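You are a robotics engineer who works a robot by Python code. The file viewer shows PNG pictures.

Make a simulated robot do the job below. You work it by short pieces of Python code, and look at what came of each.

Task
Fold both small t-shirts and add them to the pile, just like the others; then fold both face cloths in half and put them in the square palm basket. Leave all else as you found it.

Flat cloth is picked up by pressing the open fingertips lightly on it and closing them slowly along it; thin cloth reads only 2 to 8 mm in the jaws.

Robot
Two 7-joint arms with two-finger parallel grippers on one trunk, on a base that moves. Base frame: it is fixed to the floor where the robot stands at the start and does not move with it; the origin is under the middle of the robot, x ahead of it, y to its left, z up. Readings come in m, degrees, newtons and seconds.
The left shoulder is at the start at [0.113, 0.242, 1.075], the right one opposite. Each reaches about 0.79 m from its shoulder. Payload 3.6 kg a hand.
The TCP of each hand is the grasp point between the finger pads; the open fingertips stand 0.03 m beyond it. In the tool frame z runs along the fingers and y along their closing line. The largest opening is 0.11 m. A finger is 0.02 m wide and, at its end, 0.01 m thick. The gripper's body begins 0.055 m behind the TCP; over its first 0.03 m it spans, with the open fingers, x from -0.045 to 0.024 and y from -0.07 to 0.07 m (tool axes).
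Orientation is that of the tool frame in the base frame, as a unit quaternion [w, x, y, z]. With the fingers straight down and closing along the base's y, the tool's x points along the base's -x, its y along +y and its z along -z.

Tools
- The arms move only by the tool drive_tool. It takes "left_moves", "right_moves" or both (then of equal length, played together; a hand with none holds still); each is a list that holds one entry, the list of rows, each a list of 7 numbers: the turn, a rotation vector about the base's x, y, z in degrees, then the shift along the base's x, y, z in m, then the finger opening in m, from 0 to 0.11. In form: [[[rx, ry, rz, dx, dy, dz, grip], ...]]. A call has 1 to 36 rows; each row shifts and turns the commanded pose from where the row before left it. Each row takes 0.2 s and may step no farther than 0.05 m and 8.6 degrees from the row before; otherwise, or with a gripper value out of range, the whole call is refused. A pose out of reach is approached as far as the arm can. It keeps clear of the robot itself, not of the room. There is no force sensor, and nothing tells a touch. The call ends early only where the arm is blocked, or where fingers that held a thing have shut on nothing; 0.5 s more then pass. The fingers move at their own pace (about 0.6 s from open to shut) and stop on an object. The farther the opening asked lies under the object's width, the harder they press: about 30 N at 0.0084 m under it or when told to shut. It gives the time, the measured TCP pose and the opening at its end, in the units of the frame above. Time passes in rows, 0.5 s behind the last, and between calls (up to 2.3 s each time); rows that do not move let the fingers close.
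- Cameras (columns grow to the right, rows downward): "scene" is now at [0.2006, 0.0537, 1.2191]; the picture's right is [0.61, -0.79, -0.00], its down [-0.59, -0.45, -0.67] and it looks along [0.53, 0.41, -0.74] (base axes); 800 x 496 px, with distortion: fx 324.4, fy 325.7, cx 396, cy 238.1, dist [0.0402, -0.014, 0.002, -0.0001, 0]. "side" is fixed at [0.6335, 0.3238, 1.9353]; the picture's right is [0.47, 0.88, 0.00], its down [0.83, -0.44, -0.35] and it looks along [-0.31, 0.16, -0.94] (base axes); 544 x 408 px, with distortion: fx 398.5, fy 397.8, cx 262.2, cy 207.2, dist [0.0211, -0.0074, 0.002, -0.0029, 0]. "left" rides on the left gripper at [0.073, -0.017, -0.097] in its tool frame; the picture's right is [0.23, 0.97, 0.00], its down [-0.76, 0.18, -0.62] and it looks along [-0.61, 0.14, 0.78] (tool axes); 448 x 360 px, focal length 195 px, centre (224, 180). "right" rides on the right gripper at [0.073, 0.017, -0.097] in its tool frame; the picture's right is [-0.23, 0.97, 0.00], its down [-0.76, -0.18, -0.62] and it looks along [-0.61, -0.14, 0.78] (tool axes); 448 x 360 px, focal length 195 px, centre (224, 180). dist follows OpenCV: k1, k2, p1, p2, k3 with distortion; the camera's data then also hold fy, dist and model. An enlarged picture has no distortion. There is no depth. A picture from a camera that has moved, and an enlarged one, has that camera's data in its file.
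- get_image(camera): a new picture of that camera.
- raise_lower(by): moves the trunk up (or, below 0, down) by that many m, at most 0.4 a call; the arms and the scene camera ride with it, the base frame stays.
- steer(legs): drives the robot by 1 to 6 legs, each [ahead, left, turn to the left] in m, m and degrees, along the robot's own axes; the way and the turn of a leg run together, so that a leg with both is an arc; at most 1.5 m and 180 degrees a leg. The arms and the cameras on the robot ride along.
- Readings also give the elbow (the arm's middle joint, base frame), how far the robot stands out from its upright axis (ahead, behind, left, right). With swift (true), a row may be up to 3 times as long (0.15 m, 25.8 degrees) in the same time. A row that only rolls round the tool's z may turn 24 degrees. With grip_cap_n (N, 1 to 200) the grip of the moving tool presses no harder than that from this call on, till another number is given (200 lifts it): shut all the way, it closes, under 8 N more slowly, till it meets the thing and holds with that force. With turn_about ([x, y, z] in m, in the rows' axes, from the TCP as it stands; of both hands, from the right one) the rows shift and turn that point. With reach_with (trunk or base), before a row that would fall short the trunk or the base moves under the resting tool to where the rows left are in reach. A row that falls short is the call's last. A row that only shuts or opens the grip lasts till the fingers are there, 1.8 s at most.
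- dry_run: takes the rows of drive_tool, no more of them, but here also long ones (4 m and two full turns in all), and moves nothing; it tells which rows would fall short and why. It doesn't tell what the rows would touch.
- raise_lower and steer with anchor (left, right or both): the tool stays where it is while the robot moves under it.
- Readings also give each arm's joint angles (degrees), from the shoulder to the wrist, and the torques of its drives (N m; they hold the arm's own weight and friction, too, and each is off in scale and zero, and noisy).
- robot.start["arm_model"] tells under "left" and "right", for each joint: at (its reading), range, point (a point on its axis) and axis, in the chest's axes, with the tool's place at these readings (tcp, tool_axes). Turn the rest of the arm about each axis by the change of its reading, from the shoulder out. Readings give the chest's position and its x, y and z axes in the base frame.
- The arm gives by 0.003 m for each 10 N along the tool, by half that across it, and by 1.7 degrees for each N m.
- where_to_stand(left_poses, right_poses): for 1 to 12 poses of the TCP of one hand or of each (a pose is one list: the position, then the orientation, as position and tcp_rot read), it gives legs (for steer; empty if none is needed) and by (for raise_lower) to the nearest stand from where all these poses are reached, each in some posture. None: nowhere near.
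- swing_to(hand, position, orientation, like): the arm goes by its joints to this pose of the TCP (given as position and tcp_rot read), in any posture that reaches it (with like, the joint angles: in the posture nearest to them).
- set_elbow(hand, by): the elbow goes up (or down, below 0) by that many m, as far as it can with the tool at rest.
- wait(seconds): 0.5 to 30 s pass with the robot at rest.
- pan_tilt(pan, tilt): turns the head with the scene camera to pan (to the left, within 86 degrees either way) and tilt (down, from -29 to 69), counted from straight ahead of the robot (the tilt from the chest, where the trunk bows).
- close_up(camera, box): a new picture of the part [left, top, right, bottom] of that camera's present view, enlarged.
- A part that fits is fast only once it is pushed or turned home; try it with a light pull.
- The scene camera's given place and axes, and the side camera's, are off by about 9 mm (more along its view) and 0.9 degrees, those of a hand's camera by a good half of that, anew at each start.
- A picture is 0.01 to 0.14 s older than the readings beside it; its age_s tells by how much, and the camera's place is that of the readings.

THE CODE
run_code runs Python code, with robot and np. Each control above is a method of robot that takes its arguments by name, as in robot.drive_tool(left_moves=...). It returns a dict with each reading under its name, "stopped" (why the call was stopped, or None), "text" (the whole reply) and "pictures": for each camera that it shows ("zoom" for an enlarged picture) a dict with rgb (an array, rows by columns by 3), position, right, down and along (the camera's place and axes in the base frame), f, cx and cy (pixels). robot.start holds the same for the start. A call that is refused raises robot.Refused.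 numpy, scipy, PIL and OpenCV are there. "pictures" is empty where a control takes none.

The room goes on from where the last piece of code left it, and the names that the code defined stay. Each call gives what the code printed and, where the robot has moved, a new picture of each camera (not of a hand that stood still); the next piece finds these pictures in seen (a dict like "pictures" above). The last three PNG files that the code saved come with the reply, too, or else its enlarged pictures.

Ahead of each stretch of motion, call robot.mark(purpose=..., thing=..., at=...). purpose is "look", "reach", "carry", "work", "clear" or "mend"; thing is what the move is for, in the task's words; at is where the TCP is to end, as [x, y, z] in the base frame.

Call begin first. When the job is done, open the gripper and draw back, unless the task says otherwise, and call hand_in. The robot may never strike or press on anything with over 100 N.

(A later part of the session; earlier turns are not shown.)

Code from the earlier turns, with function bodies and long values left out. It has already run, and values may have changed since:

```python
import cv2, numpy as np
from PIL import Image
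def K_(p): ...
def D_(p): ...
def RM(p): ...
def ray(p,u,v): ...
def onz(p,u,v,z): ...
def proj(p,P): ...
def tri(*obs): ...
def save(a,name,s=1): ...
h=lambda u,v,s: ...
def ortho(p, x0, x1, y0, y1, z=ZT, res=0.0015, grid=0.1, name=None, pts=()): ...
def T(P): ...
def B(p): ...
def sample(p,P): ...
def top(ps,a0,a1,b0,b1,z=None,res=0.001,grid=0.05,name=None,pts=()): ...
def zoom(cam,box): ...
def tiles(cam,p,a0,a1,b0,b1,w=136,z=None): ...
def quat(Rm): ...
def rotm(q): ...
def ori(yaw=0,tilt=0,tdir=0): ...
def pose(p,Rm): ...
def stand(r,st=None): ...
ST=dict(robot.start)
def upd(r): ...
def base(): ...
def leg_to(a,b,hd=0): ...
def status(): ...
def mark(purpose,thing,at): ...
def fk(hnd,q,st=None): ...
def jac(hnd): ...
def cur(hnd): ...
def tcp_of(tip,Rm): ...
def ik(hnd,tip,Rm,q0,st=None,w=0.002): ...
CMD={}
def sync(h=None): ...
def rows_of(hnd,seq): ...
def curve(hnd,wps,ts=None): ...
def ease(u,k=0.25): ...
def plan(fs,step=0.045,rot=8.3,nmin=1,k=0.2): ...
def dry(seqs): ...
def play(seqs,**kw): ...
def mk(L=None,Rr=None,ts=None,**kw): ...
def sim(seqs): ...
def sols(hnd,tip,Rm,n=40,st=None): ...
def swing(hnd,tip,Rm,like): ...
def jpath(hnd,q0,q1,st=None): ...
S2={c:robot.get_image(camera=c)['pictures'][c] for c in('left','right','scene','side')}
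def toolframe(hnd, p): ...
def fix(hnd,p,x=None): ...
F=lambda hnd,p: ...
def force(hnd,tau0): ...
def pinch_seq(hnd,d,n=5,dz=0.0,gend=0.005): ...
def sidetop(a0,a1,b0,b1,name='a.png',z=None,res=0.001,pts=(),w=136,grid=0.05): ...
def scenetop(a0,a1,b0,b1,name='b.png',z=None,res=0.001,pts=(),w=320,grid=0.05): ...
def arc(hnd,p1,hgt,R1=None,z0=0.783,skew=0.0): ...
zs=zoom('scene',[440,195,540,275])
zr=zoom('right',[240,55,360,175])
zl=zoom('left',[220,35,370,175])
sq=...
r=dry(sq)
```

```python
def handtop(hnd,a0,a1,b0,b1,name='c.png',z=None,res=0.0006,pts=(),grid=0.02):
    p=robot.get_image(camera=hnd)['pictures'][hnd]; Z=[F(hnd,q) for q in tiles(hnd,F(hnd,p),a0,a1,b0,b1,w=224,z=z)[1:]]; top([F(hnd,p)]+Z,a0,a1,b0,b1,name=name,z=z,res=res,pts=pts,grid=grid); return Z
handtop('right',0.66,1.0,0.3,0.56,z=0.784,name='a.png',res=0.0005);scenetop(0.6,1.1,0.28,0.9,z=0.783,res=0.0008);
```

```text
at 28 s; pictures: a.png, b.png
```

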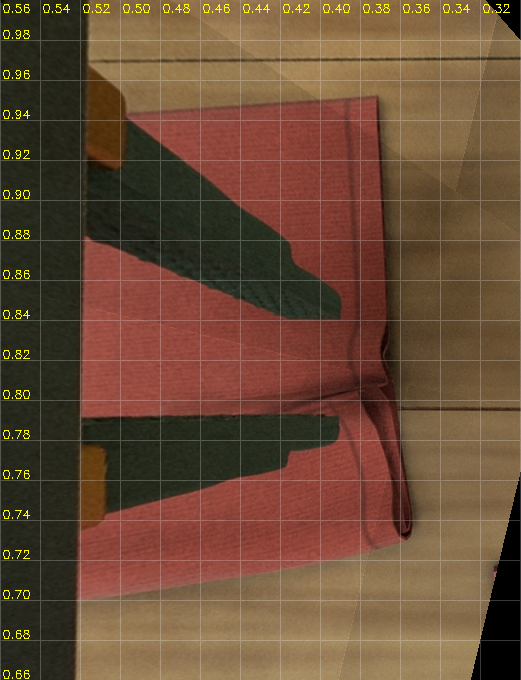

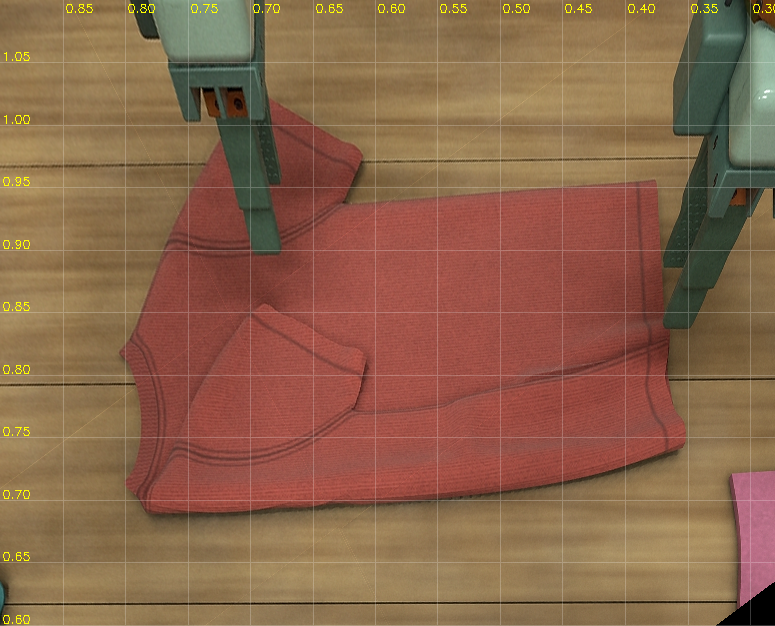

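```python
mark('mend','red t-shirt, draw the hem end straight',[0.71,0.378,0.815])
sq=mk(Rr=[([0.764,0.378,0.812],None,0.02),([0.756,0.378,0.7835],),([0.7555,0.378,0.783],),([0.712,0.380,0.783],),([0.7115,0.380,0.7835],),([0.72,0.380,0.83],None,0.034)],ts=[2,3.6,4.2,8,8.6,10.6],step=0.025,k=0.1,nmin=16)
play(sq)
handtop('right',0.64,1.0,0.3,0.56,z=0.784,name='a.png',res=0.0005);scenetop(0.6,1.1,0.28,0.9,z=0.783,res=0.0008);
```

```text
right cmd [0.72 0.38 0.83] is [0.7195 0.3809 0.8308] gap 0.0329 tau [20.56, 0.32, 6.13, 0.12]
at 32 s; pictures: scene, right, side, a.png, b.png
```

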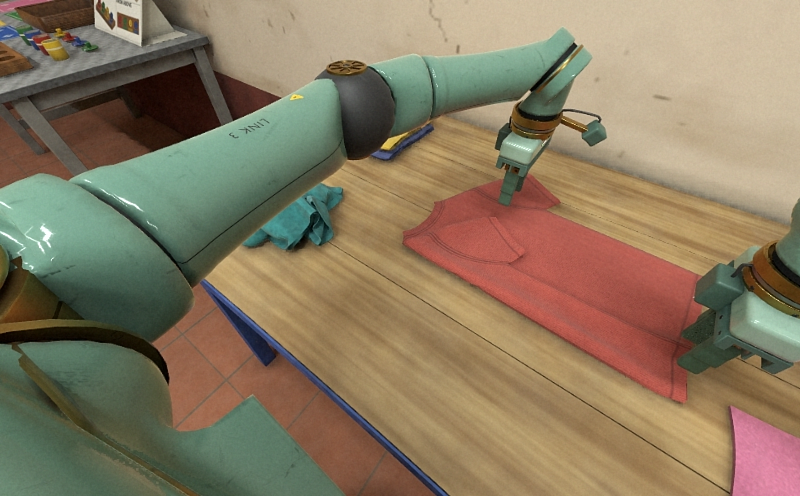

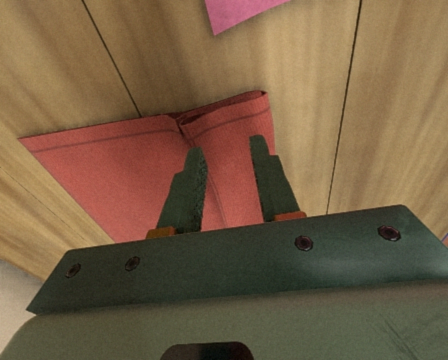

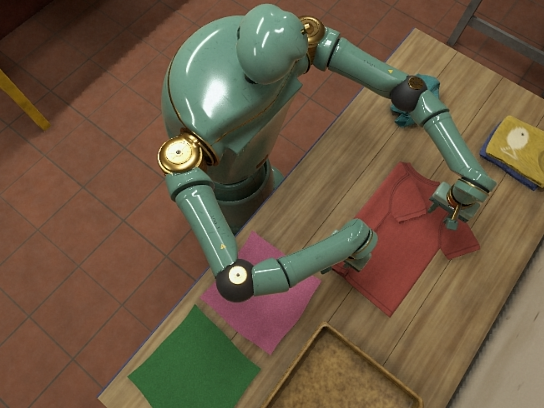

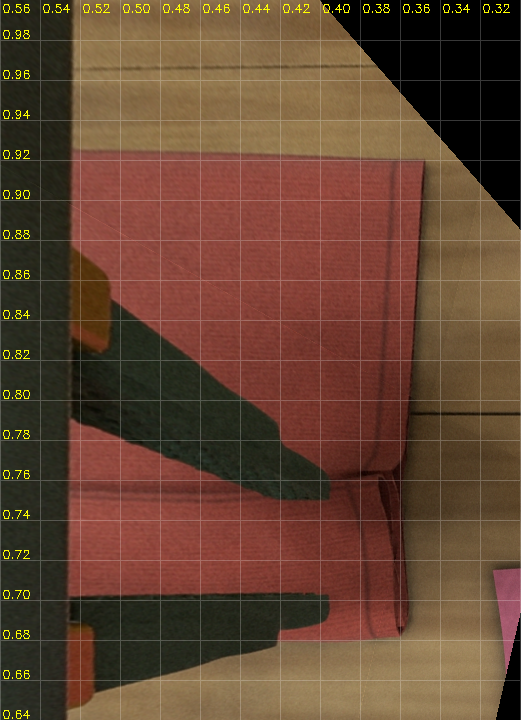

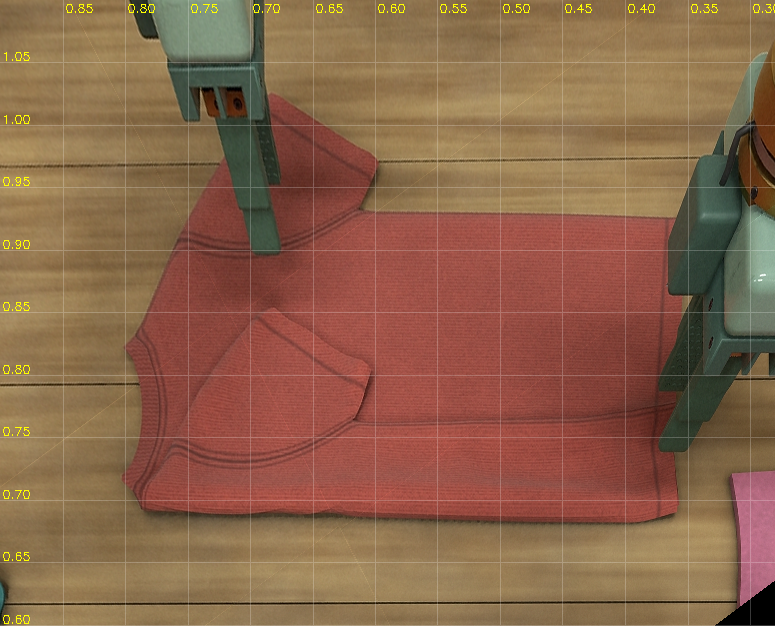

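```python
def draw(p,lines,name,s=2):
    im=np.array(Image.fromarray(p['rgb']).resize((p['rgb'].shape[1]*s,p['rgb'].shape[0]*s),Image.LANCZOS))
    for L_,col in lines:
        P=B(np.array(L_)); c=(P-p['position'])@RM(p).T; P=P[c[:,2]>0.03]
        if len(P)<2: continue
        uv=proj(p,P)*s+(s-1)/2; cv2.polylines(im,[uv.round().astype(np.int32)],False,col,1)
    save(im,name)
b0=base()
L_=[([[b0[0]+r*np.cos(t),b0[1]+r*np.sin(t),0.778] for t in np.linspace(-1.6,1.6,40)],col) for r,col in((0.08,(255,0,0)),(0.11,(255,255,0)),(0.14,(0,255,255)))]
draw(F('right',S2['right']),L_,'a.png');draw(F('left',S2['left']),L_,'b.png')
draw(zoom('side',[170,130,330,250]),L_,'c.png')
for amax in (0.86,0.88,0.9,0.92,0.94,0.96):
    r=robot.where_to_stand(left_poses=[pose([amax,0.755,0.81],ori(90))],right_poses=[pose([amax,0.272,0.81],ori(90))]);print(amax,stand(r,ST))
```

```text
0.86 (np.float64(0.327), np.float64(0.511), -0.7, 0.1)
0.88 (np.float64(0.327), np.float64(0.511), -0.7, 0.1)
0.9 (np.float64(0.327), np.float64(0.511), -0.7, 0.1)
0.92 (np.float64(0.327), np.float64(0.511), -0.7, 0.1)
0.94 (np.float64(0.327), np.float64(0.511), -0.7, 0.1)
0.96 None
at 32 s; pictures: scene, side, a.png, b.png, c.png
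```

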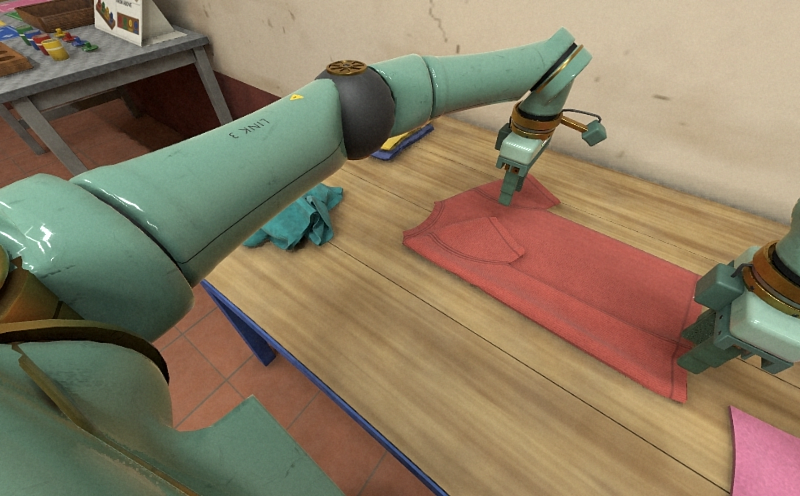

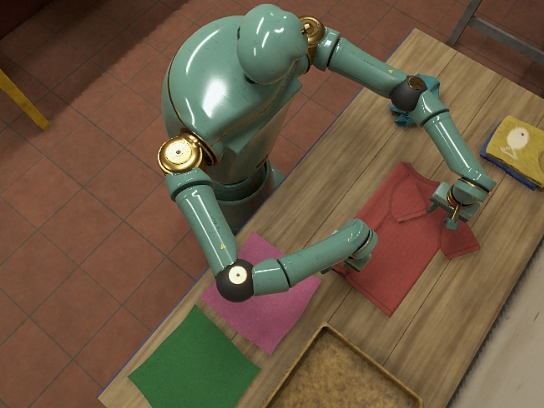

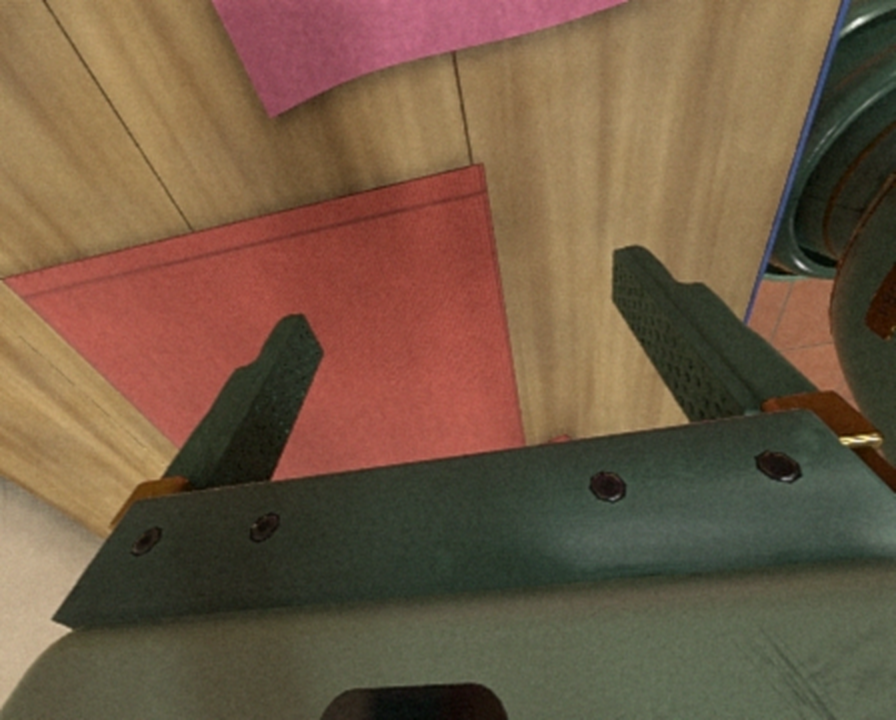

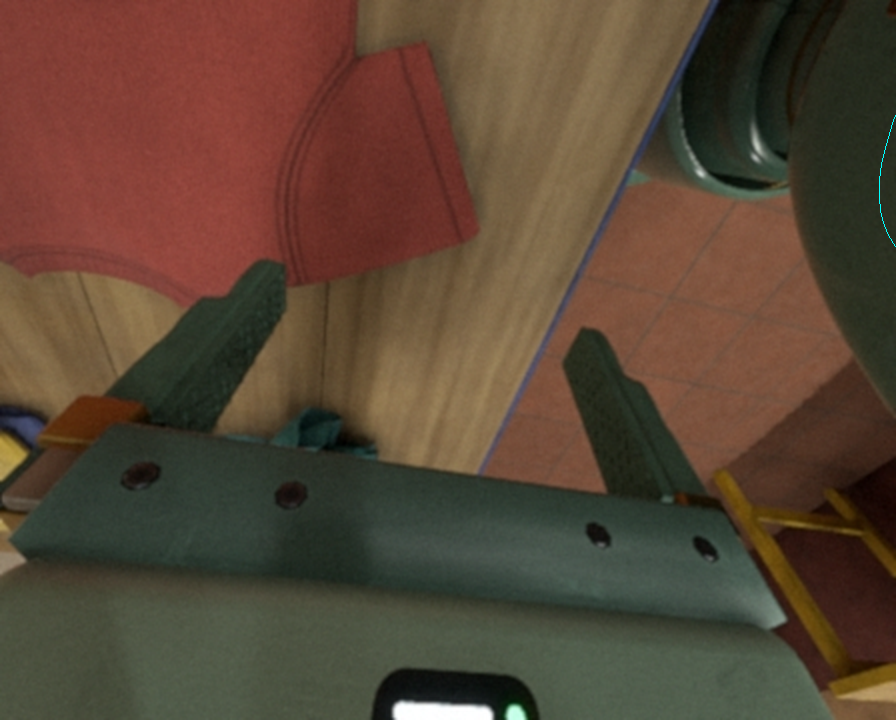

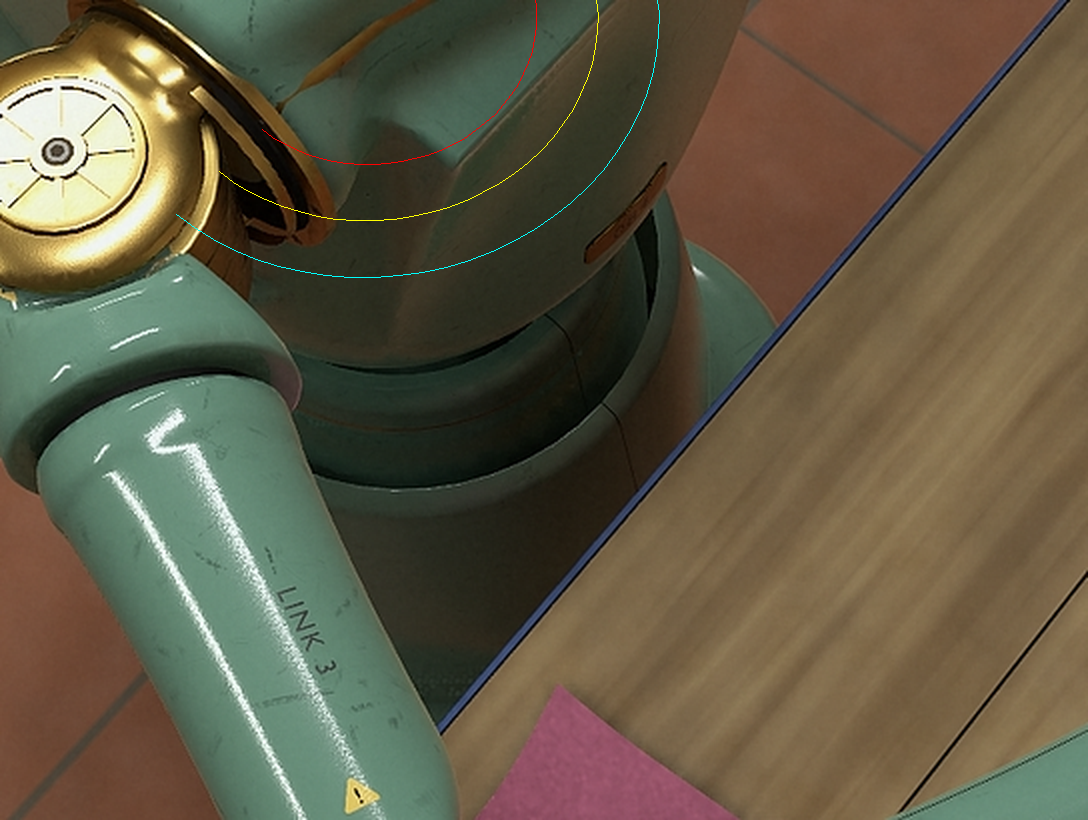

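```python
zc=zoom('side',[170,130,330,250])
X,e=tri((zc,*h(665,170,2)),(F('right',S2['right']),*h(878,335,2)),(F('left',S2['left']),*h(893,10,2)));print('label',T(X)-[b0[0],b0[1],0],e)
# silhouette of the belly in the left camera: where the tangent ray passes the robot's mid plane
for cam,p,uv in(('L',F('left',S2['left']),[(830,35),(805,90),(792,140),(795,210)]),('R',F('right',S2['right']),[(880,210),(850,245),(833,290),(835,340)])):
    for u,v in uv:
        o,d=ray(p,*h(u,v,2));o=T(o);d=T(d)
        print(cam,[((o+d*(z-o[2])/d[2])-[b0[0],b0[1],0]).round(3).tolist() for z in(0.82,0.778,0.74)])
for u,v in[(546,316),(650,200),(604,404),(575,345)]:
    o,d=ray(zc,*h(u,v,2));o=T(o);d=T(d); print('mid plane',(o+d*(b0[1]-o[1])/d[1])-[b0[0],b0[1],0])
```

```text
label [0.1634 0.0289 0.778 ] [0.0045, 0.0039, 0.0027]
L [[0.22, 0.055, 0.82], [0.189, 0.047, 0.778], [0.162, 0.039, 0.74]]
L [[0.215, 0.075, 0.82], [0.183, 0.07, 0.778], [0.155, 0.066, 0.74]]
L [[0.204, 0.094, 0.82], [0.171, 0.093, 0.778], [0.141, 0.091, 0.74]]
L [[0.176, 0.123, 0.82], [0.137, 0.127, 0.778], [0.102, 0.131, 0.74]]
R [[0.241, -0.094, 0.82], [0.2, -0.071, 0.778], [0.162, -0.05, 0.74]]
R [[0.249, -0.077, 0.82], [0.209, -0.05, 0.778], [0.173, -0.026, 0.74]]
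R [[0.247, -0.049, 0.82], [0.207, -0.016, 0.778], [0.171, 0.013, 0.74]]
R [[0.233, -0.009, 0.82], [0.189, 0.032, 0.778], [0.15, 0.069, 0.74]]
mid plane [0.102  0.     0.5708]
mid plane [0.1731 0.     0.795 ]
mid plane [0.1425 0.     0.5062]
mid plane [0.1224 0.     0.5601]
at 32 s; pictures: 222_zoom.png
```

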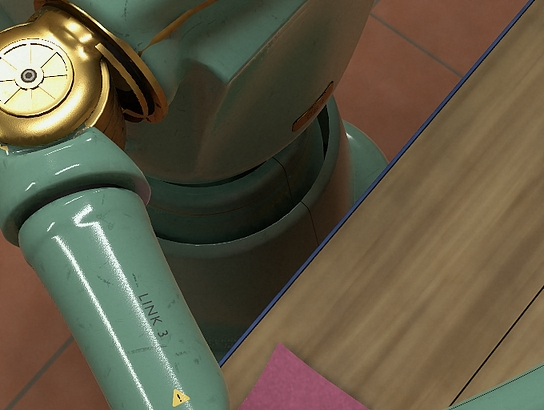

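```python
mark('work','red t-shirt, slide it into reach',[0.577,0.79,0.815])
sq=mk(L=[([0.75,0.735,0.835],None,0.02),([0.712,0.752,0.80],),([0.712,0.752,0.783],)],Rr=[([0.715,0.378,0.82],None,0.02),([0.71,0.376,0.80],),([0.71,0.376,0.783],)],ts=[3,4.5,5.7],step=0.04)
play(sq)
sq=mk(L=[([0.577,0.79,0.783],)],Rr=[([0.578,0.414,0.783],)],step=0.02,k=0.25)
r=dry(sq)
if 'every row' in r['text']:
    play(sq)
    sidetop(0.45,1.1,0.28,0.95,z=0.783,res=0.0008);scenetop(0.45,1.1,0.28,0.95,z=0.783,res=0.0008);
```

```text
left cmd [0.712 0.752 0.783] is [0.7113 0.7515 0.7859] gap 0.0203 tau [12.57, 1.4, 5.63, 0.74]
right cmd [0.71  0.376 0.783] is [0.7097 0.3765 0.7852] gap 0.0196 tau [18.92, -0.35, 4.82, 0.03]
10 rows: every row is in reach
left cmd [0.577 0.79  0.783] is [0.5769 0.7886 0.7854] gap 0.0203 tau [7.86, 2.81, 4.37, 1.29]
right cmd [0.578 0.414 0.783] is [0.5774 0.4143 0.7846] gap 0.0199 tau [14.35, -1.07, 4.26, 0.81]
at 36 s; pictures: scene, right, left, side, a.png, b.png
```

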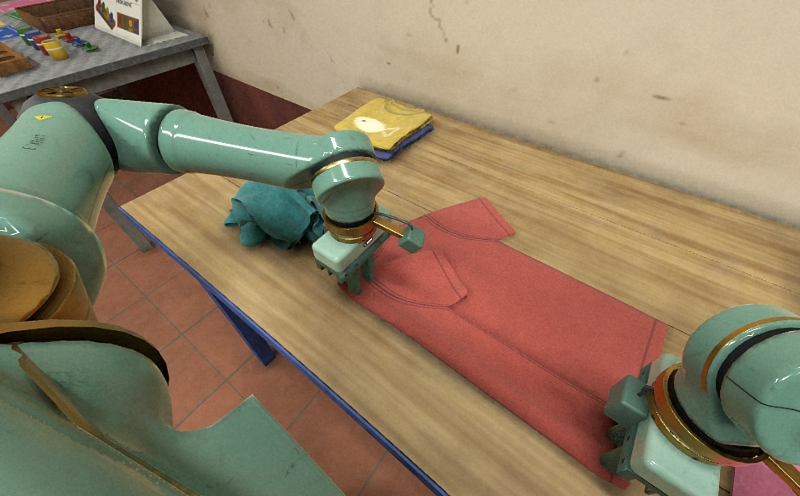

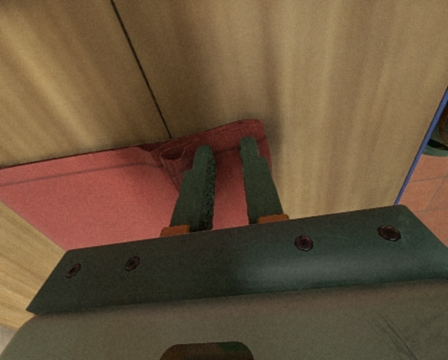

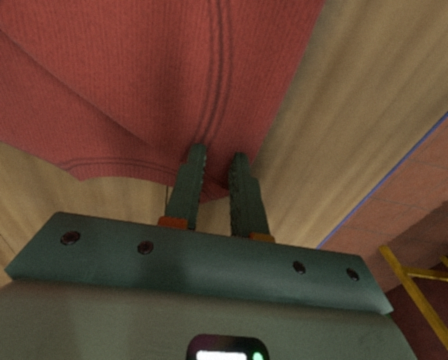

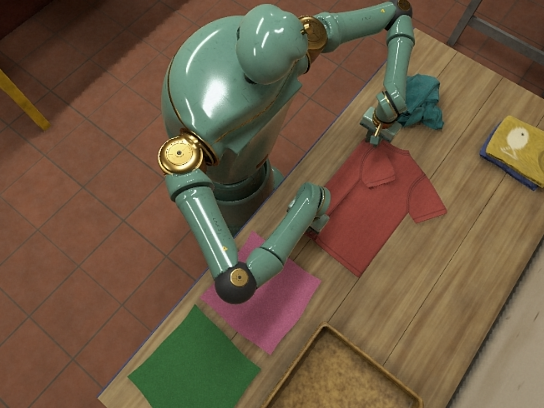

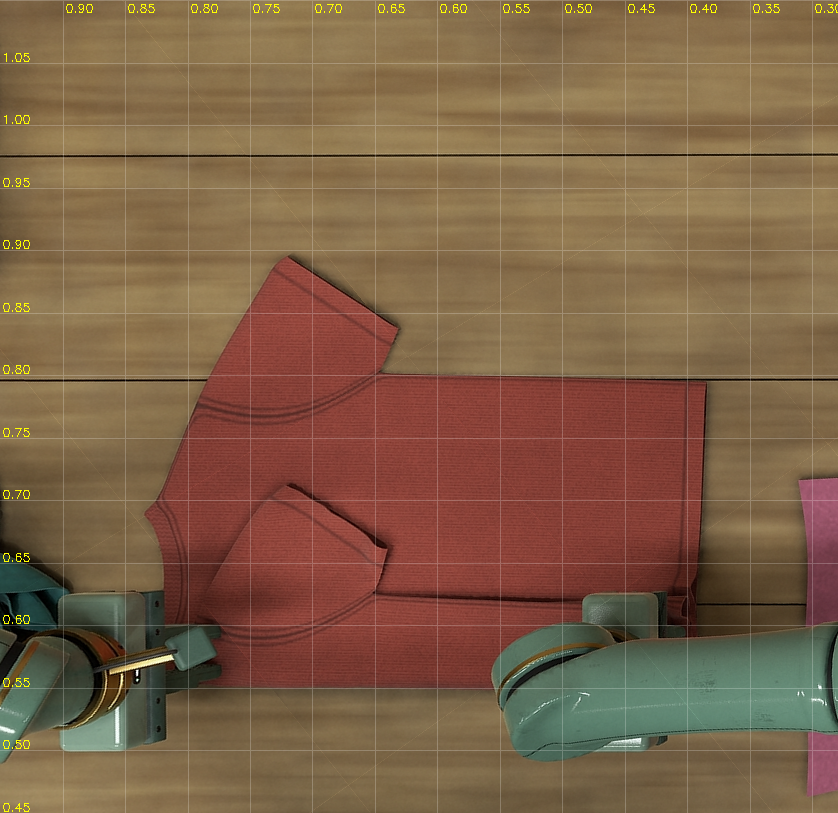

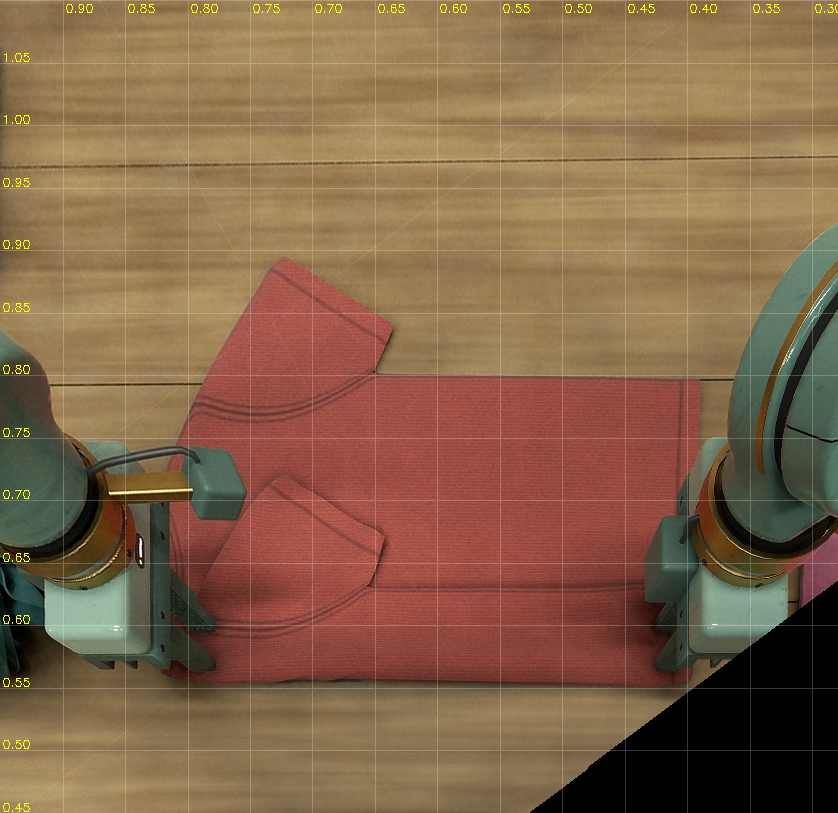

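```python
mark('reach','red t-shirt, far sleeve and hem corner',[0.867,0.722,0.828])
sq=mk(L=[([0.585,0.788,0.812],None,0.02),([0.72,0.755,0.845],None,0.03),([0.85,0.725,0.822],None,0.036),([0.867,0.722,0.797],)],
      Rr=[([0.584,0.414,0.812],None,0.02),([0.67,0.408,0.835],None,0.028),([0.765,0.404,0.818],),([0.777,0.403,0.797],)],ts=[1.2,4,7,8.3])
r=dry(sq)
if 'every row' in r['text']:
    play(sq)
    handtop('left',0.78,0.94,0.63,0.8,z=0.783,name='a.png',res=0.0003,pts=[(0.885,0.722),(0.849,0.722)]);handtop('right',0.58,0.84,0.33,0.5,z=0.783,name='b.png',res=0.0003,pts=[(0.791,0.403),(0.763,0.403)]);
```

```text
15 rows: every row is in reach
left cmd [0.867 0.722 0.797] is [0.8664 0.7219 0.7973] gap 0.0352 tau [19.67, 0.39, 5.91, 0.36]
right cmd [0.777 0.403 0.797] is [0.7762 0.4034 0.7974] gap 0.0268 tau [22.27, -0.44, 6.04, 0.3]
at 40 s; pictures: scene, right, left, side, a.png, b.png
```

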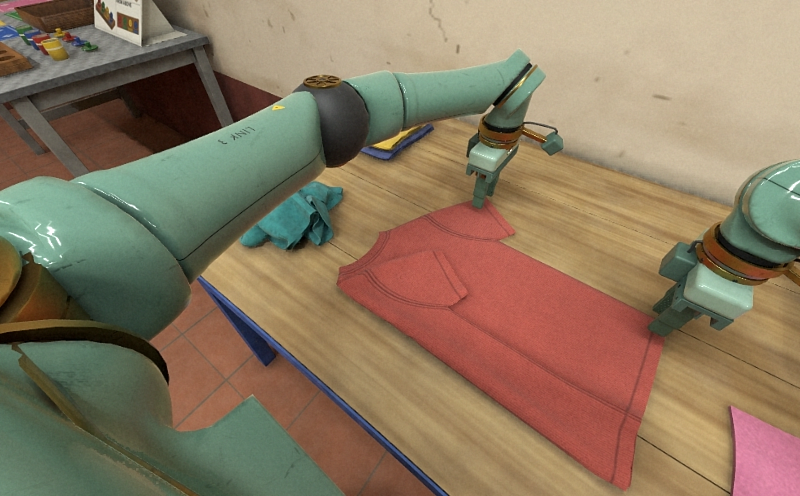

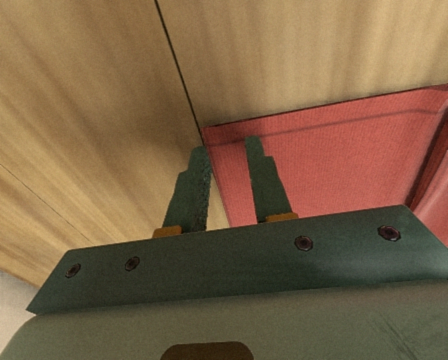

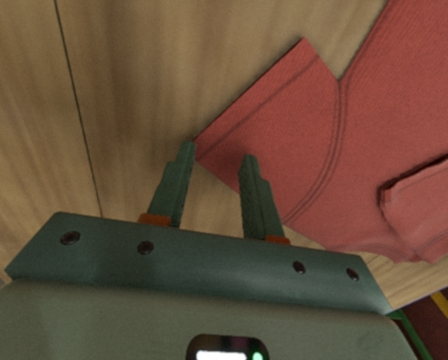

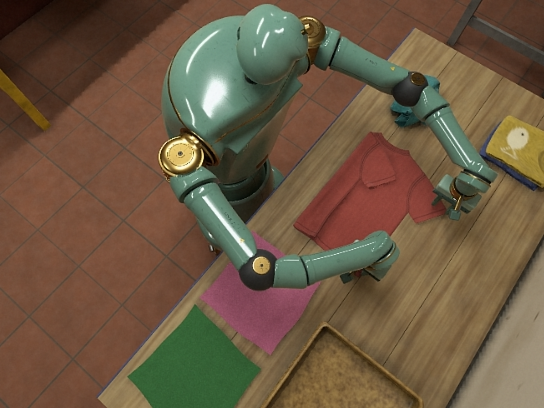

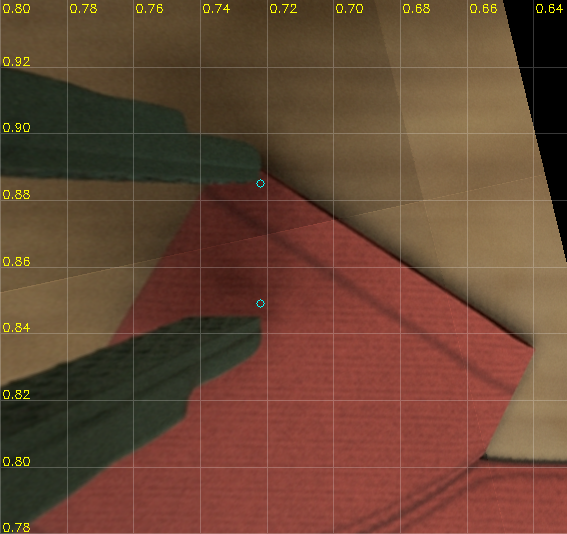

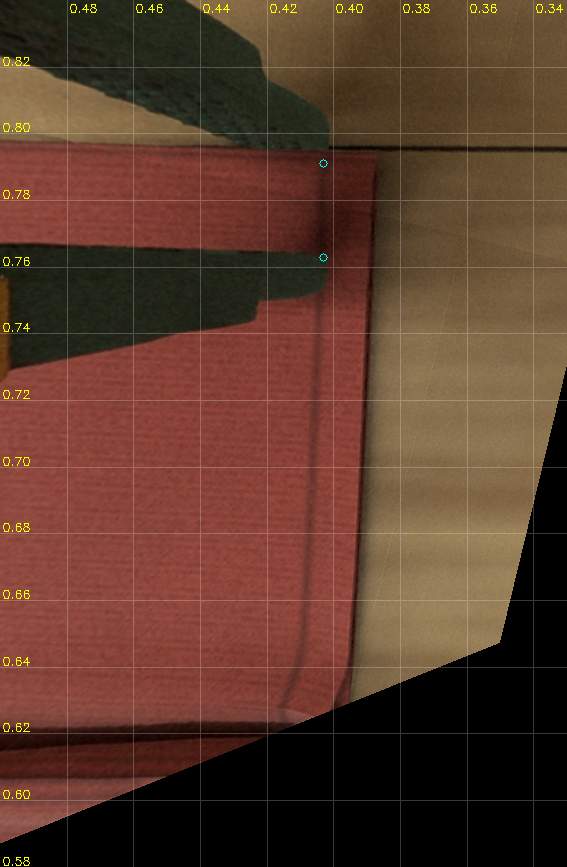

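```python
def pinch_seq(hnd,d,n=5,dz=0.0,gend=0.004,lead=0.7):
    p,Rm,g=CMD[hnd]; d=np.array(list(d)+[0]*(3-len(d)),float); out=[]
    for i in range(1,n+2):
        u=min(1,i/n); v=np.clip((i-lead)/n,0,1)
        gi=g+(gend-g)*v
        out.append((p+d*(g-gend)*u/2+[0,0,dz*min(1,i/2)],Rm,gi if gi>0.0085 else 0.0))
    out.append((out[-1][0],Rm,0.0))
    return out
mark('work','red t-shirt, pinch far side',[0.85,0.727,0.81])
sq=mk(L=[([0.867,0.727,0.779],)],Rr=[([0.777,0.404,0.7785],)],step=0.008)
play(sq)
play({'left':pinch_seq('left',[-1,0]),'right':pinch_seq('right',[-1,0])})
sidetop(0.45,1.0,0.28,0.95,z=0.783,res=0.0008);save(zoom('left',[130,50,330,210])['rgb'],'b.png',1.2);save(zoom('right',[130,50,330,210])['rgb'],'c.png',1.2)
```

```text
left cmd [0.867 0.727 0.779] is [0.8662 0.7255 0.7825] gap 0.0352 tau [16.34, 0.93, 4.34, -0.02]
right cmd [0.777  0.404  0.7785] is [0.776  0.4041 0.7825] gap 0.0266 tau [16.8, -1.41, 3.56, 0.25]
left cmd [0.851 0.727 0.779] is [0.8516 0.7259 0.7828] gap 0.0056 tau [14.66, 0.87, 4.11, 0.03]
right cmd [0.765  0.404  0.7785] is [0.765  0.4049 0.7825] gap 0.004 tau [16.34, 0.27, 2.82, 0.64]
at 42 s; pictures: scene, right, left, side, a.png, b.png, c.png
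```

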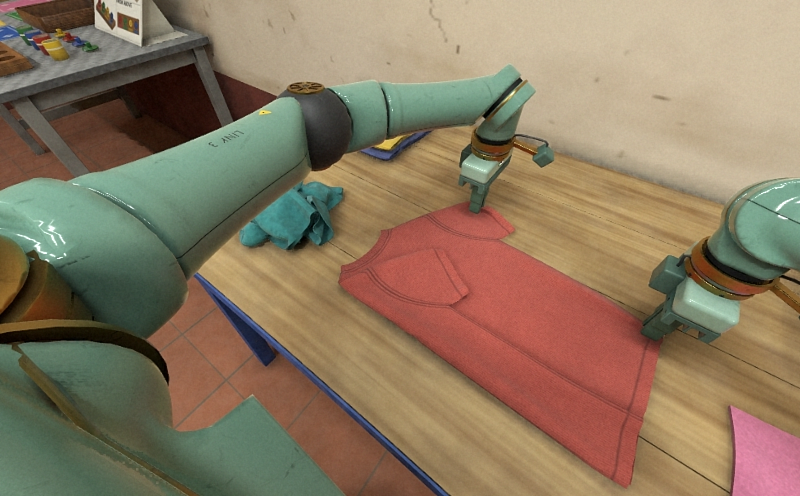

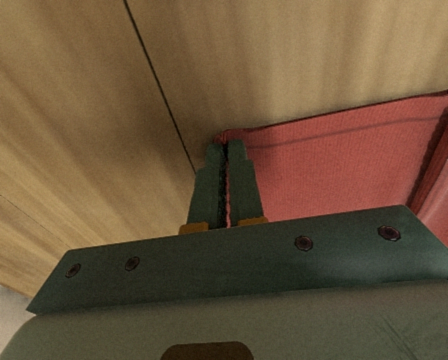

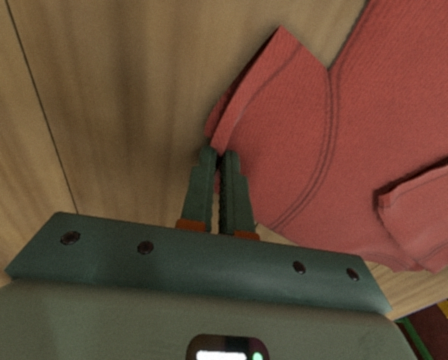

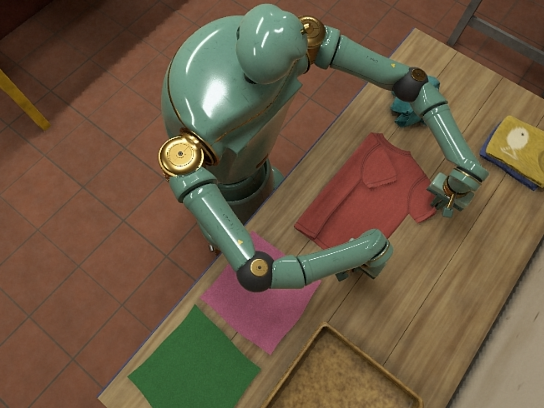

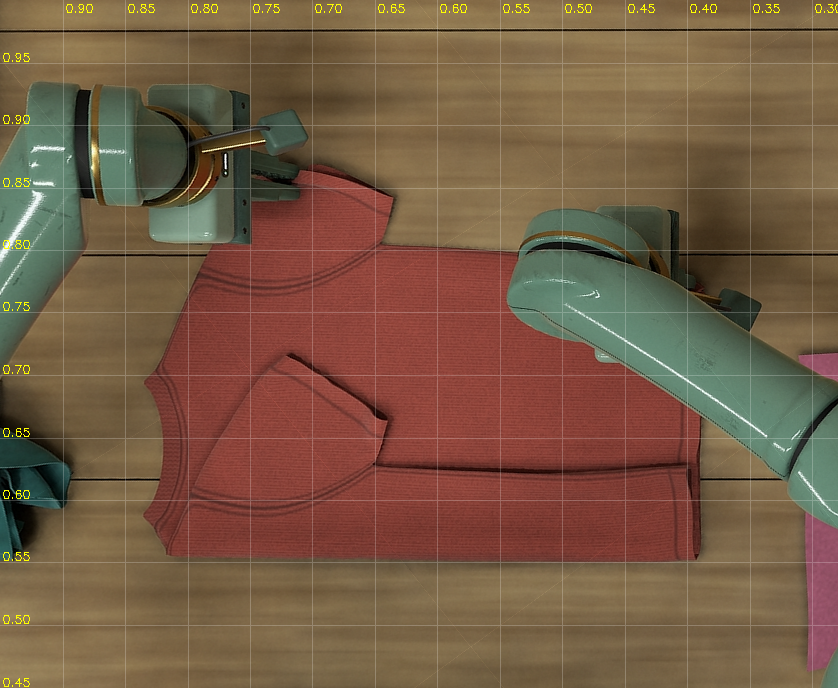

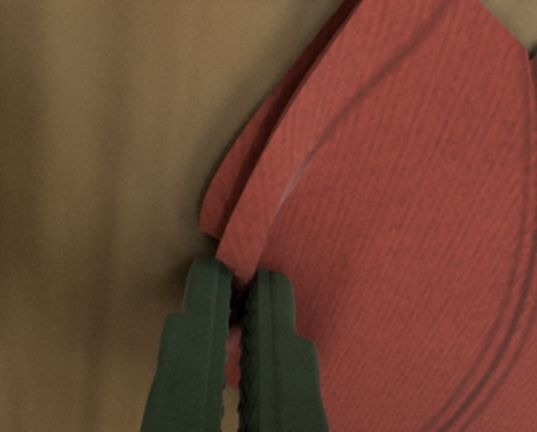

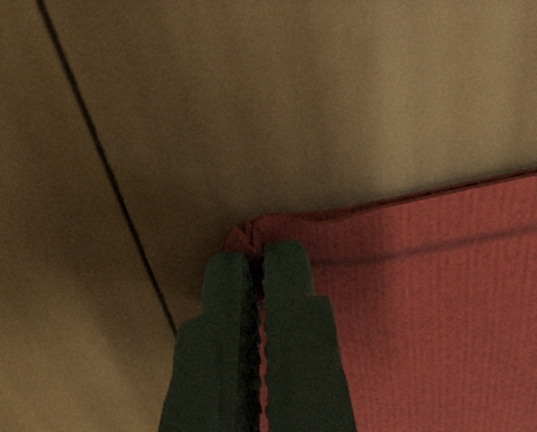

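```python
mark('work','red t-shirt, fold far side',[0.63,0.727,0.83])
sq=plan({'left':arc('left',[0.633,0.728,0.802],0.085,ori(90,15,0)),'right':arc('right',[0.717,0.404,0.797],0.026,ori(90,15,0))},step=0.028)
r=dry(sq)
if 'every row' in r['text']:
    play(sq)
    sidetop(0.45,1.0,0.28,0.95,z=0.785,res=0.0008);save(zoom('right',[130,50,330,210])['rgb'],'b.png',1.5);save(zoom('scene',[320,170,700,496])['rgb'],'c.png',1.3)
    handtop('right',0.52,0.80,0.33,0.5,z=0.786,name='b.png',res=0.0004);
```

```text
15 rows: every row is in reach
left cmd [0.633 0.728 0.802] is [0.6331 0.7278 0.8029] gap 0.0034 tau [11.83, 1.48, 6.2, 0.93]
right cmd [0.717 0.404 0.797] is [0.7163 0.4045 0.7969] gap 0.0037 tau [19.21, 0.44, 6.35, 0.23]
at 46 s; pictures: scene, right, left, side, a.png, c.png, b.png
```

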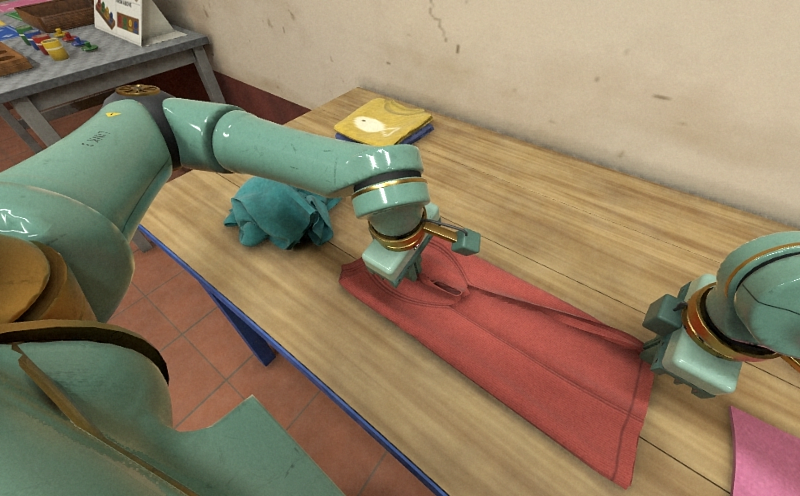

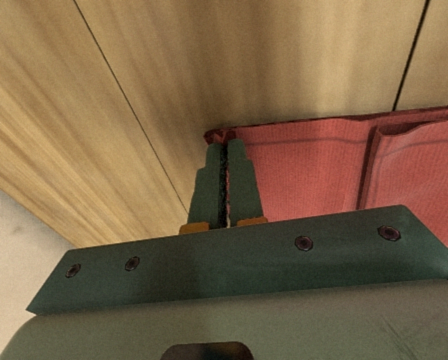

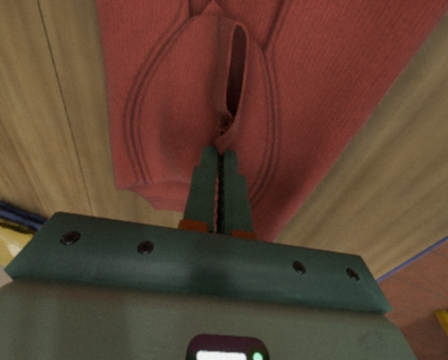

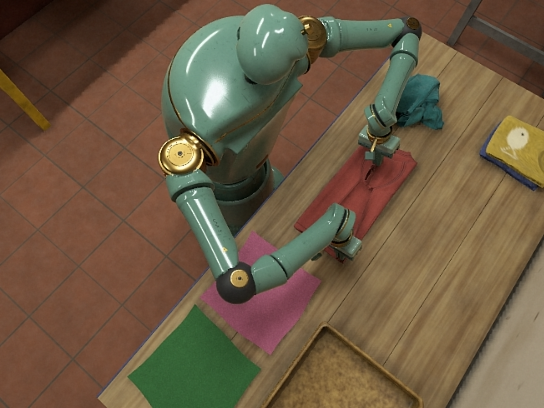

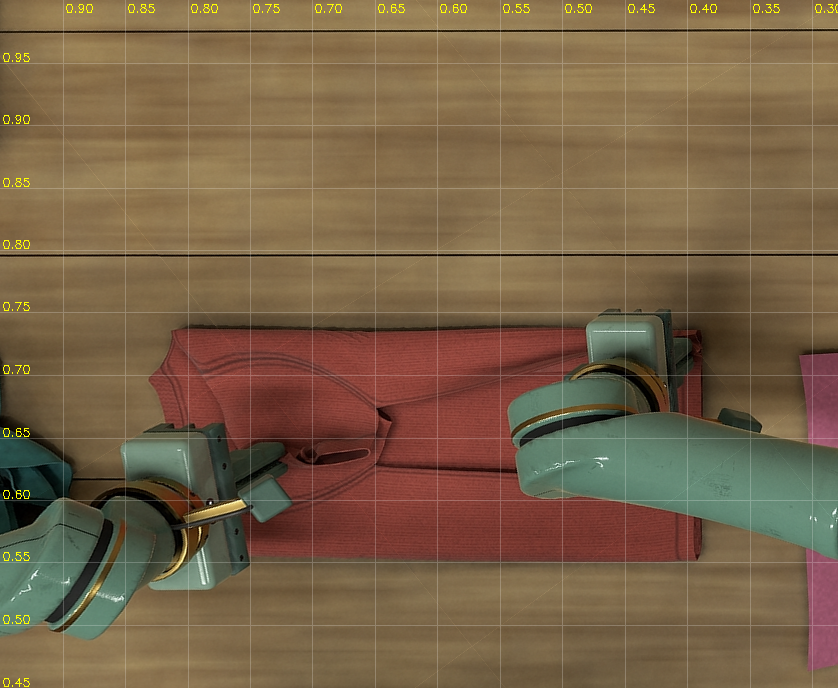

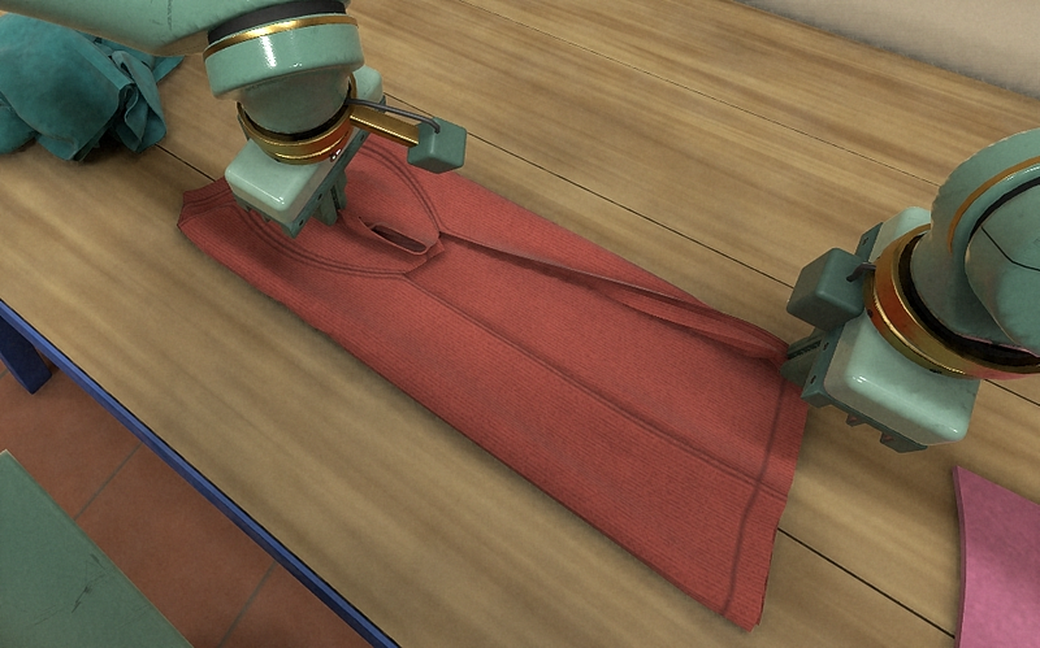

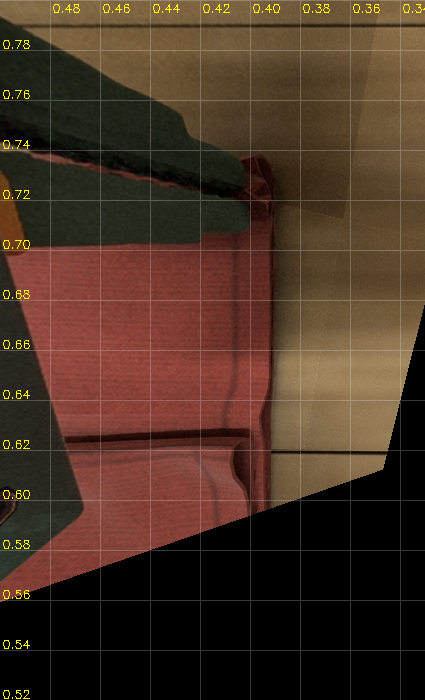

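```python
mark('clear','red t-shirt',[0.57,0.715,0.87])
sq=mk(L=[([0.626,0.728,0.799],ori(90,8,0),0.0),([0.614,0.727,0.7975],ori(90),0.026),([0.572,0.716,0.797],),([0.562,0.714,0.806],),([0.57,0.714,0.85],)],
      Rr=[([0.711,0.404,0.795],ori(90,8,0),0.0),([0.699,0.404,0.7935],ori(90),0.026),([0.668,0.404,0.793],),([0.658,0.404,0.802],),([0.64,0.404,0.85],)],ts=[1.5,3,6.5,7.5,9.5],step=0.03,k=0.1,nmin=13)
r=dry(sq)
if 'every row' in r['text']:
    play(sq)
    sidetop(0.45,1.0,0.28,0.95,z=0.785,res=0.0008);save(zoom('scene',[320,170,700,496])['rgb'],'c.png',1.3)
    handtop('right',0.52,0.80,0.33,0.5,z=0.786,name='b.png',res=0.0004);
```

```text
13 rows: every row is in reach
left cmd [0.57  0.714 0.85 ] is [0.5702 0.7136 0.8502] gap 0.026 tau [10.9, 0.54, 6.05, -0.59]
right cmd [0.64  0.404 0.85 ] is [0.639  0.4038 0.85  ] gap 0.0258 tau [17.79, -0.61, 6.05, -0.17]
at 49 s; pictures: scene, right, left, side, a.png, c.png, b.png
```

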